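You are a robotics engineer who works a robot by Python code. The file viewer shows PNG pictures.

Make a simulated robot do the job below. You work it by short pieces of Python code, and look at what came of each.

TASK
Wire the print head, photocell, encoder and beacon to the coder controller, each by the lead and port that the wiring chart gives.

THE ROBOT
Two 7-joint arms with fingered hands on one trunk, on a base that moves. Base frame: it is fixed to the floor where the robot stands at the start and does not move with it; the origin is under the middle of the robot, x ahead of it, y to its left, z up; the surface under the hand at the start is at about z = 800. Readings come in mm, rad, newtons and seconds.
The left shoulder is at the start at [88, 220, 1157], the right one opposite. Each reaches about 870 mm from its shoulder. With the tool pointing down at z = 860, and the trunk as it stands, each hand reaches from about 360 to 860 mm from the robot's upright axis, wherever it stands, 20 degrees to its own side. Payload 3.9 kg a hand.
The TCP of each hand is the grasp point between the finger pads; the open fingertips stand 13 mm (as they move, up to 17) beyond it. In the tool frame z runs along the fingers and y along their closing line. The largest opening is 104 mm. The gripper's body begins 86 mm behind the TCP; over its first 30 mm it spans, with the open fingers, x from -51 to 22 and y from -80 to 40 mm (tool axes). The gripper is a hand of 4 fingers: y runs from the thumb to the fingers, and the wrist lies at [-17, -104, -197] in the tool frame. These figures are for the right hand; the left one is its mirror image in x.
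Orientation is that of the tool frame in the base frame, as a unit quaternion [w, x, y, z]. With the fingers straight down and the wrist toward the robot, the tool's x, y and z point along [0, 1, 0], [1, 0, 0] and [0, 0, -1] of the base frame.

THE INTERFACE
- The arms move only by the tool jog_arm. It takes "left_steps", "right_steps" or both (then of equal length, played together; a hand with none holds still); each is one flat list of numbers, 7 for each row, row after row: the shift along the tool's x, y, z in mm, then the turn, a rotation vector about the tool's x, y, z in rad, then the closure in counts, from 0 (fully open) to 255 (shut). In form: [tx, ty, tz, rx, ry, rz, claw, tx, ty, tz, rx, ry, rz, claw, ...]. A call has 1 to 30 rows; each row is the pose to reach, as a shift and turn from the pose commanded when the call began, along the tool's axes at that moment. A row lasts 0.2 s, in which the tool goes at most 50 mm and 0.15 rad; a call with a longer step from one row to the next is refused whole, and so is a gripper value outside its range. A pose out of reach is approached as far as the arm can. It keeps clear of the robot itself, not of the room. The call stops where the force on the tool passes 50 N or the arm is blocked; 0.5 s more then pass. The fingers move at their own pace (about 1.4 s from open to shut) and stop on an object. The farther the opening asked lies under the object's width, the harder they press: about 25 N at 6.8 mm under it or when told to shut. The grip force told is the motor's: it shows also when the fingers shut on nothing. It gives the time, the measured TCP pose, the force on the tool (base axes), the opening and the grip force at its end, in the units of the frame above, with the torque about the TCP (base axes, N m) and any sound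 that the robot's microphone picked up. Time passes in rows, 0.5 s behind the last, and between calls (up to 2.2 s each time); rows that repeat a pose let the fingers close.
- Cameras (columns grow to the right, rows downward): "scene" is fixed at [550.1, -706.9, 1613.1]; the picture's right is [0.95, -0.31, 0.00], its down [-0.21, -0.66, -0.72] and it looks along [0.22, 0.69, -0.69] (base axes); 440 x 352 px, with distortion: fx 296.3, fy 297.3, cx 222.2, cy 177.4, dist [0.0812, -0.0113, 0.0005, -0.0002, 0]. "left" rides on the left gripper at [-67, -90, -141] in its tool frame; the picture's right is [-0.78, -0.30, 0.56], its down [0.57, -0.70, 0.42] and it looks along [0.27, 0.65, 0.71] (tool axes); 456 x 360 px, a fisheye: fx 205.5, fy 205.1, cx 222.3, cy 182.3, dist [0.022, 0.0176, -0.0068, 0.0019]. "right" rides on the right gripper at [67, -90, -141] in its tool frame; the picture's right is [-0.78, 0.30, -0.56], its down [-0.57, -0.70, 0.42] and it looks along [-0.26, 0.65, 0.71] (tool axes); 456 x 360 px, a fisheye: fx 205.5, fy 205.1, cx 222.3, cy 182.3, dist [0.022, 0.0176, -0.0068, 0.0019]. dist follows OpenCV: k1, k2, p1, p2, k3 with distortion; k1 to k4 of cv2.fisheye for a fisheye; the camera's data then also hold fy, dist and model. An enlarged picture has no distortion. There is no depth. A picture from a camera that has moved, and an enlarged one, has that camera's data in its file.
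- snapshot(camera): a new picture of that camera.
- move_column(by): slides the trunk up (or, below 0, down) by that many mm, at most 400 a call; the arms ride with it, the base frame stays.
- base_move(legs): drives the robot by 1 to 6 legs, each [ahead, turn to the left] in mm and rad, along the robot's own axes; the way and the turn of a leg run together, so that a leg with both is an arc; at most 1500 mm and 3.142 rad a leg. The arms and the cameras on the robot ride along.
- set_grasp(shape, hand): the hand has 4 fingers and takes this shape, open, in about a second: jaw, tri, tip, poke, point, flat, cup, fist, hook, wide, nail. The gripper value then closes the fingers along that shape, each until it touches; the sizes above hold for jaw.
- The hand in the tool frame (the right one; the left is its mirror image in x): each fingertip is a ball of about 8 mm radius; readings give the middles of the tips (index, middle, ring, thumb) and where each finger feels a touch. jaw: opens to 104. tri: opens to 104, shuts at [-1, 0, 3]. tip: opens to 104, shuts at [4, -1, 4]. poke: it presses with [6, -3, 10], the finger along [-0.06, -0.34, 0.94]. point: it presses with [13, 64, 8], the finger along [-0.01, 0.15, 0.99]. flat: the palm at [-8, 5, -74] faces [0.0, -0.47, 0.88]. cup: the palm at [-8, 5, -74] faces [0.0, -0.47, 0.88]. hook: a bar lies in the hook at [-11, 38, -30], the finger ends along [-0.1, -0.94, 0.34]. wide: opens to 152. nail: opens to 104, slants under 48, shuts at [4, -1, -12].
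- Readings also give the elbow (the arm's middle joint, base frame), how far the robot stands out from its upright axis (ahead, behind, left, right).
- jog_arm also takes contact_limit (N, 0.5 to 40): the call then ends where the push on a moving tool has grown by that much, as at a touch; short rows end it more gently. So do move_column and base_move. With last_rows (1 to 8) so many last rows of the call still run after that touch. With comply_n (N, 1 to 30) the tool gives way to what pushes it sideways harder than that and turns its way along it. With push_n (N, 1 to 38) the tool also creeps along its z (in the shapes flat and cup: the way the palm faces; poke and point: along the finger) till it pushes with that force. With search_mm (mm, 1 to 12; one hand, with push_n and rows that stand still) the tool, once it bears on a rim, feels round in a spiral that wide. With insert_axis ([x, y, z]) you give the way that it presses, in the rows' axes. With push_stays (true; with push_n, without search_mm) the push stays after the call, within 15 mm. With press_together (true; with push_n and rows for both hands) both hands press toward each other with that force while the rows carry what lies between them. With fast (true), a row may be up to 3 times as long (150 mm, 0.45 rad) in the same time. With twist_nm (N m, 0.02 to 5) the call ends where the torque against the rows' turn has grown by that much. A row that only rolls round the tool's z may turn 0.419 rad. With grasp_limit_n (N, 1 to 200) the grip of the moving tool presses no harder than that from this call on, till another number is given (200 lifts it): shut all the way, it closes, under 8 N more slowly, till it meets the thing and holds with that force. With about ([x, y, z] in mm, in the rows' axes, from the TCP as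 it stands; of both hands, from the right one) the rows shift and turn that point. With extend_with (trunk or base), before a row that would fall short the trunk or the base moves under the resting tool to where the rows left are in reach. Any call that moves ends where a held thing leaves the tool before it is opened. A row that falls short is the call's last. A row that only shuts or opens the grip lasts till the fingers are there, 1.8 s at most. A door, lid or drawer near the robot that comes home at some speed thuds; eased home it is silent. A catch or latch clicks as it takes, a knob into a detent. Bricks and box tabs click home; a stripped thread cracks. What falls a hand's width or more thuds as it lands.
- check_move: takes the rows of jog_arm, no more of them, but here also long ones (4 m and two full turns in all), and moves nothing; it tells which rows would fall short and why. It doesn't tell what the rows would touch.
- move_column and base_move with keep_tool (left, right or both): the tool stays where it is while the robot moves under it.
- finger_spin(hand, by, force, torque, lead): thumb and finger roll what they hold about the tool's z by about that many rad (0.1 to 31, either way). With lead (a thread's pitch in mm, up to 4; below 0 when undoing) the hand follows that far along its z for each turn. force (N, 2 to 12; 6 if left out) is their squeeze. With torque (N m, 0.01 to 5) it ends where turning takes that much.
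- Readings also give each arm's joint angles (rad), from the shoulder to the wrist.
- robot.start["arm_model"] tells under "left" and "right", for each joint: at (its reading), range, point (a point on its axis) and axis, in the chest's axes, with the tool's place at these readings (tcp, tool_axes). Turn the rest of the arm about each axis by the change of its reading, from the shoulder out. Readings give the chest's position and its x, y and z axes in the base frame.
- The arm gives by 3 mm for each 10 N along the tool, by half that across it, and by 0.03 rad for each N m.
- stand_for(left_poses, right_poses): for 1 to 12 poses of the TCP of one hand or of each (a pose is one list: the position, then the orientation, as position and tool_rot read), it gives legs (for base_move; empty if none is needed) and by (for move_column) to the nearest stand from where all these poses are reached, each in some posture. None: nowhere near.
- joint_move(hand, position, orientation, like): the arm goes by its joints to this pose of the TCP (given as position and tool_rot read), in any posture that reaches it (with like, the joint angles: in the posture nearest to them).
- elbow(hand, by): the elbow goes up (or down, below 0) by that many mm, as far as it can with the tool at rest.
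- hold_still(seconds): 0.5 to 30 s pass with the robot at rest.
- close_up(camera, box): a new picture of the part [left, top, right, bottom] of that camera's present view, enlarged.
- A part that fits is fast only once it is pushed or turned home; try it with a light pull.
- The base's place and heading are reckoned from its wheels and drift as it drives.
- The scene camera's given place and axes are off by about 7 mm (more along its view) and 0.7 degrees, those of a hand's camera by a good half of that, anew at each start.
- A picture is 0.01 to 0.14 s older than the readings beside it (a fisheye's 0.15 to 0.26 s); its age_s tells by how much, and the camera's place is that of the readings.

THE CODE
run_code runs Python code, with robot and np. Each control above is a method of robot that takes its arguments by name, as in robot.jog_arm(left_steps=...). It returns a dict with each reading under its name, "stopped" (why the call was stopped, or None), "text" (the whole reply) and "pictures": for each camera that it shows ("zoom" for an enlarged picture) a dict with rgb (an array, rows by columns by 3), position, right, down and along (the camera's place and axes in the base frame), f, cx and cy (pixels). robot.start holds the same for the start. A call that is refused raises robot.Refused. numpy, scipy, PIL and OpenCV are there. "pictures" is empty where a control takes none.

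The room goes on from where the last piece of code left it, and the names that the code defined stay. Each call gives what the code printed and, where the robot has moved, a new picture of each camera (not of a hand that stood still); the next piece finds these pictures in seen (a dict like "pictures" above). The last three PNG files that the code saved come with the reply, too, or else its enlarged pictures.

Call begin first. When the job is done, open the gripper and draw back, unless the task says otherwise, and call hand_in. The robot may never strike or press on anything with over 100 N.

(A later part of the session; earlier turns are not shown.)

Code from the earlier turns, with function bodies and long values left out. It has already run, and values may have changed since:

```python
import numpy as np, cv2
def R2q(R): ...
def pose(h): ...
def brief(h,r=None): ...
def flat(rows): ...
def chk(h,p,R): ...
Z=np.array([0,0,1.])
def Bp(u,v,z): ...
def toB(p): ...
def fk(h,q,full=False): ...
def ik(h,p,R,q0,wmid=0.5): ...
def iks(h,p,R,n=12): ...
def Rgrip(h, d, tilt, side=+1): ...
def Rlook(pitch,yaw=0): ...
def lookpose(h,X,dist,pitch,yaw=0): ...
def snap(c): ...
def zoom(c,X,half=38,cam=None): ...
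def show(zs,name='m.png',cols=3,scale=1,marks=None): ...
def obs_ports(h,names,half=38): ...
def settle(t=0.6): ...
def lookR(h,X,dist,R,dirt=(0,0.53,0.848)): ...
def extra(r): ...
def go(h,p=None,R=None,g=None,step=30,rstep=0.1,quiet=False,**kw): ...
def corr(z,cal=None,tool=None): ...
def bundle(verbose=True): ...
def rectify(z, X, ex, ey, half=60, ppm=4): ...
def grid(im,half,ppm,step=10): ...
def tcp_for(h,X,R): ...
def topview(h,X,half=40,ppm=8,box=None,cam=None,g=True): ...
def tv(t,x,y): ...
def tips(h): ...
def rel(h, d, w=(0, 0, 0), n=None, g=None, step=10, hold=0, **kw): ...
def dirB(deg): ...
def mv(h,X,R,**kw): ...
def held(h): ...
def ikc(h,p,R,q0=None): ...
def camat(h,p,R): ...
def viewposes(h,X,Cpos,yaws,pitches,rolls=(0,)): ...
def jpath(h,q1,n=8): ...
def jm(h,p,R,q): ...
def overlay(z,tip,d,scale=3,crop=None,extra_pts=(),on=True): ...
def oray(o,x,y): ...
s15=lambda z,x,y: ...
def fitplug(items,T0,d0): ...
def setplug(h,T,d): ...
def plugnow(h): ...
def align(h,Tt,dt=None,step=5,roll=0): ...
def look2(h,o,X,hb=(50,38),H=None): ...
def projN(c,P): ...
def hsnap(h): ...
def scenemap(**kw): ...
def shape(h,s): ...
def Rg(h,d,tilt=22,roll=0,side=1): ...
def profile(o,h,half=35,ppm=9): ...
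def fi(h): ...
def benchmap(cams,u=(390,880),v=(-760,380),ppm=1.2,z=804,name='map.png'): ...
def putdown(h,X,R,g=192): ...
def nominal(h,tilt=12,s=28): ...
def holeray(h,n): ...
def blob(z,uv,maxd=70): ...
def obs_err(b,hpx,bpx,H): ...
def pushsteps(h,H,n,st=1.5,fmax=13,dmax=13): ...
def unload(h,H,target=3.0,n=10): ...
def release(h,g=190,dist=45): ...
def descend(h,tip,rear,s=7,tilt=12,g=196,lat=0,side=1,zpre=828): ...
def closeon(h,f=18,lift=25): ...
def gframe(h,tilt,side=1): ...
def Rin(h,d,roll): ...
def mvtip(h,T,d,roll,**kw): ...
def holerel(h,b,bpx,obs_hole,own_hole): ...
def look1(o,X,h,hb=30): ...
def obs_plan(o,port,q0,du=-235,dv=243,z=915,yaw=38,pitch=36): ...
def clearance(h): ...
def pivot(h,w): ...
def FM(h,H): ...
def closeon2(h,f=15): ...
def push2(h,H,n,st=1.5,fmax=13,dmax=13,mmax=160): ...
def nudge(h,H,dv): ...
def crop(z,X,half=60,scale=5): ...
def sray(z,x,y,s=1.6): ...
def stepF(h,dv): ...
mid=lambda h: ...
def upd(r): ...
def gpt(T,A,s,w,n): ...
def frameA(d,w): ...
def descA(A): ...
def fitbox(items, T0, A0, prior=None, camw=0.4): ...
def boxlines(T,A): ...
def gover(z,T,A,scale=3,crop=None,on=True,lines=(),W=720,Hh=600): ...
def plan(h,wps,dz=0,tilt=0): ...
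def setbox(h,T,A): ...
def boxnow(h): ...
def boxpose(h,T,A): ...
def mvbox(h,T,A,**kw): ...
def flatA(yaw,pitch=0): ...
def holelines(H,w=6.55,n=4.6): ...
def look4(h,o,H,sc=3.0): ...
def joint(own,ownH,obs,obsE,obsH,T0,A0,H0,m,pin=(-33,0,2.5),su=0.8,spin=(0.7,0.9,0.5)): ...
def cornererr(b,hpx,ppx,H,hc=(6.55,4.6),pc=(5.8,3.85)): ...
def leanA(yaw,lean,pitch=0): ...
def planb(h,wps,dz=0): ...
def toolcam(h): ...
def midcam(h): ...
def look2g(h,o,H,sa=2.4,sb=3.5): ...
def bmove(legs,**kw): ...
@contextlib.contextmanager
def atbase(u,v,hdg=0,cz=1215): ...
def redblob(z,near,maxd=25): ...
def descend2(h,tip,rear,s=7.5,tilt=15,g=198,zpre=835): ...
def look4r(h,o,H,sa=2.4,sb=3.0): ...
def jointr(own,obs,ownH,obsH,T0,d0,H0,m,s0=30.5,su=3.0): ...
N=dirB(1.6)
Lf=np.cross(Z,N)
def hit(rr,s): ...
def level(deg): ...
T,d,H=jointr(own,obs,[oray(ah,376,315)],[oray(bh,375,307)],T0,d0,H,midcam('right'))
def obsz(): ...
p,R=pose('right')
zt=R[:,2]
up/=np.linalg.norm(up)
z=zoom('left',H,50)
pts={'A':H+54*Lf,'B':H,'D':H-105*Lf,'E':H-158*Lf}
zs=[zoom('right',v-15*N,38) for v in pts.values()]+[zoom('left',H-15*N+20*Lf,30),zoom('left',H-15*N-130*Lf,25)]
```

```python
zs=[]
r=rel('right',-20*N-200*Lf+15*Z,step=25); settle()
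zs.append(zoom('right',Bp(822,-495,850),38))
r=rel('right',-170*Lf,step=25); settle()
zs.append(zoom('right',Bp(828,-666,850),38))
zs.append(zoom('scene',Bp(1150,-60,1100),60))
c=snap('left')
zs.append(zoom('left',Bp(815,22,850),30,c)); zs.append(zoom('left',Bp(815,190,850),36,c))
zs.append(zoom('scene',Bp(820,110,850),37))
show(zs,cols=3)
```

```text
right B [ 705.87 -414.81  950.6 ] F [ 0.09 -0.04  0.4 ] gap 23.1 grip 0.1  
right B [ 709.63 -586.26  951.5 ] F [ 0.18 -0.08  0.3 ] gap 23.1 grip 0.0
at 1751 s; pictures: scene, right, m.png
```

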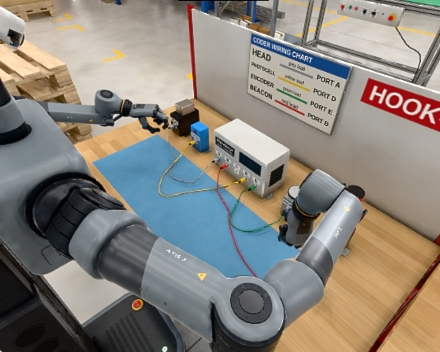

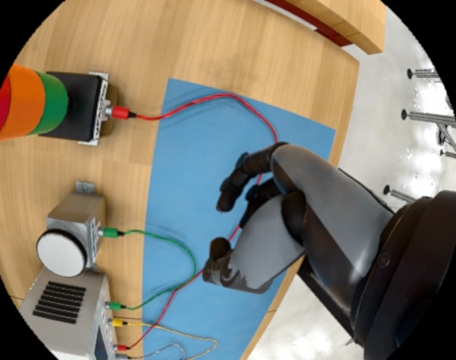

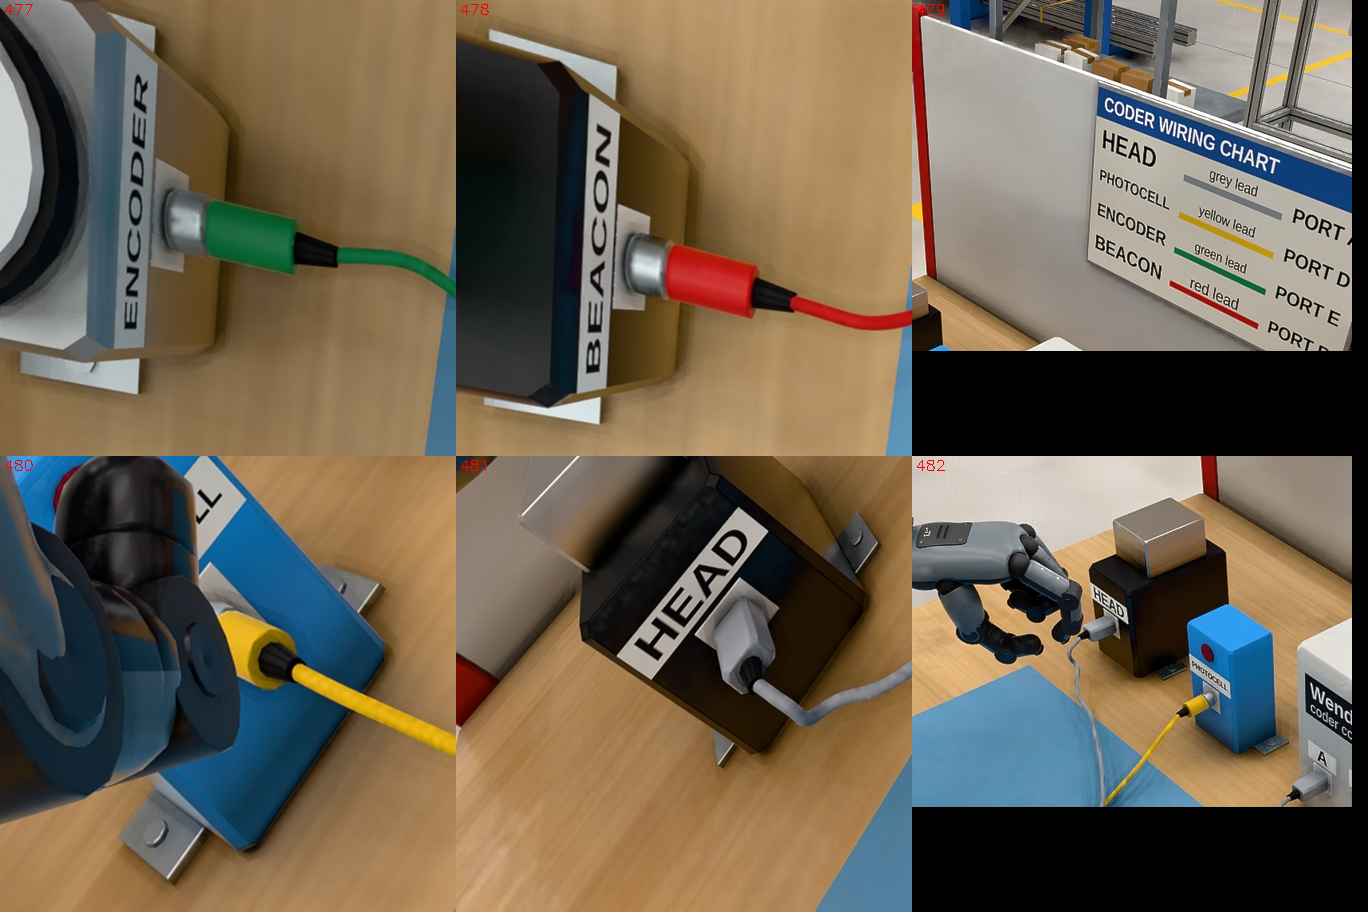

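```python
r=rel('right',Bp(-110,20,60),step=25)
r=rel('left',Bp(30,190,45),step=25); settle()
c=snap('left'); zs=[zoom('left',Bp(825,22,850),30,c),zoom('left',Bp(825,195,850),34,c)]
r=rel('left',Bp(-130,0,20),step=25)
r=rel('left',[0,0,0],n=1,hold=2,g=0,grasp_limit_n=200); r=rel('right',[0,0,0],n=1,hold=2,g=0,grasp_limit_n=200)
r=upd(robot.hold_still(seconds=3))
print(toB(r['left_mean force']),toB(r['right_mean force']),r['left_finger_gap'],r['right_finger_gap'])
c=snap('scene'); zs+=[zoom('scene',Bp(1120,-200,1080),60,c),zoom('scene',Bp(800,-230,850),45,c),zoom('scene',Bp(800,-570,850),50,c),zoom('scene',Bp(680,-230,820),115,c)]
show(zs,cols=3)
```

```text
right B [ 601.33 -566.06 1009.6 ] F [-0.12  0.49 -0.2 ] gap 23.1 grip 0.0  
left B [ 720.14  216.3  1004.8 ] F [ 0.18 -0.08  0.5 ] gap 15.9 grip 0.1  
left B [ 590.9   217.07 1026.6 ] F [ 0.66  0.26 -0.5 ] gap 15.9 grip 0.0  
left B [ 590.73  216.93 1026.7 ] F [-0.92 -0.37 -0.2 ] gap 99.0 grip 0.0  
right B [ 601.02 -566.04 1010.  ] F [0.83 0.41 0.3 ] gap 103.9 grip 0.0  
[-0.03 -0.06 -0.02] [0.2  0.12 0.07] 99.0 103.9
at 1768 s; pictures: scene, right, left, m.png
```

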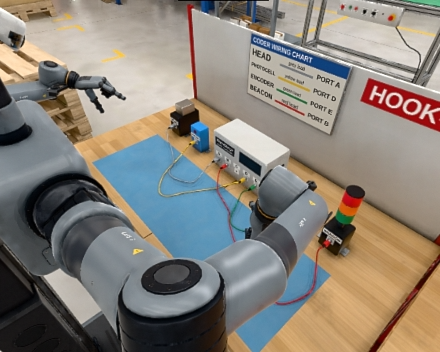

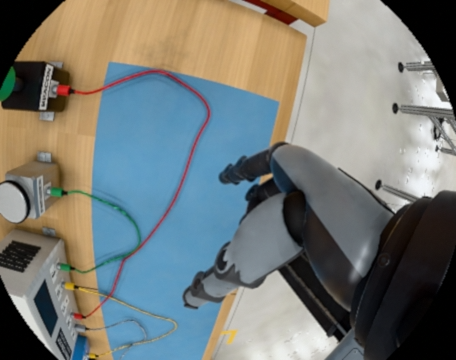

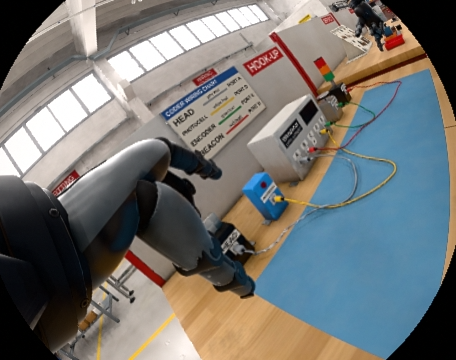

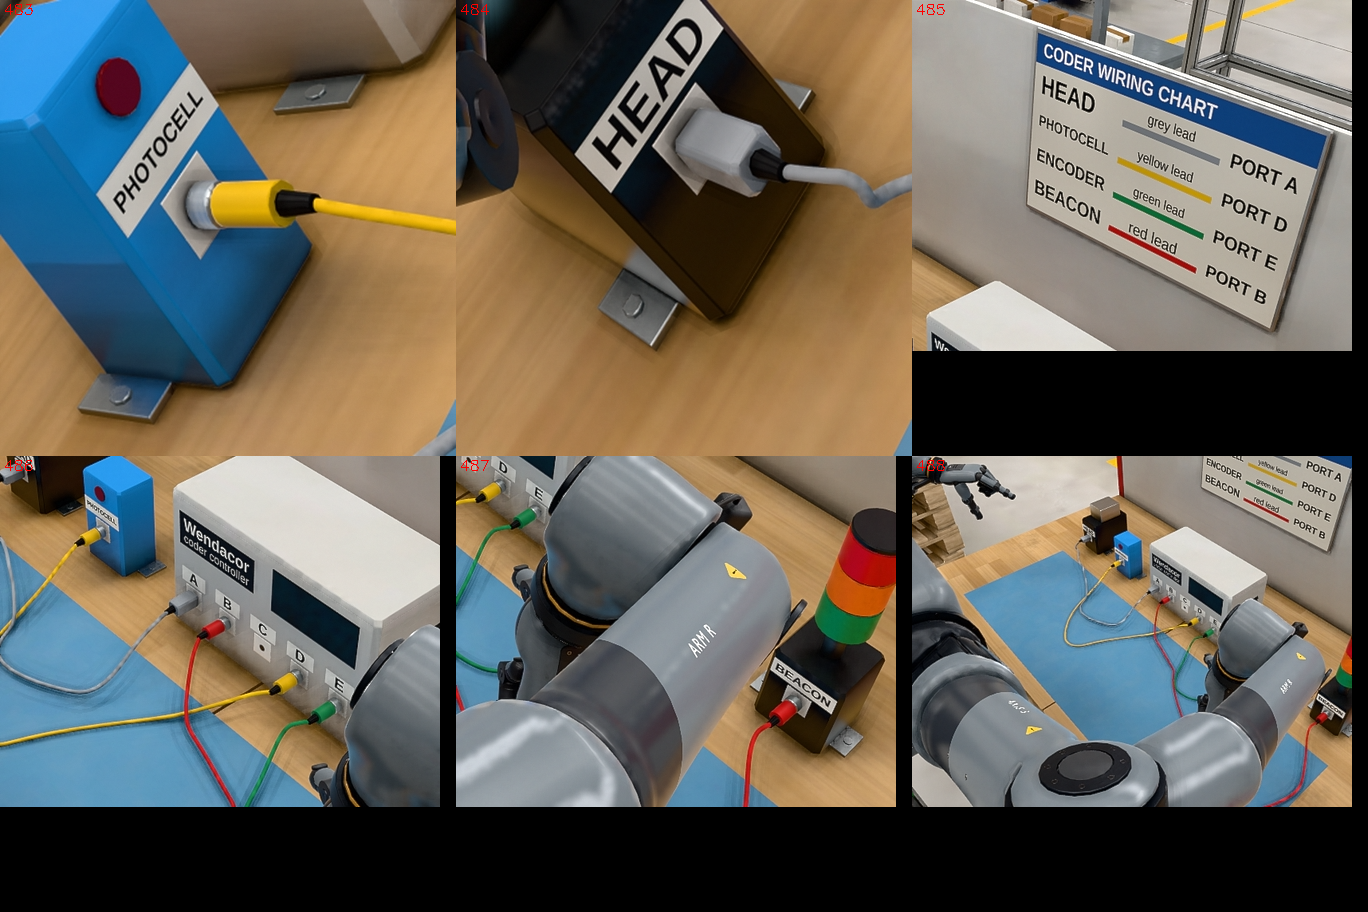

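Request:
hand_in()

```text
Handed in.
```

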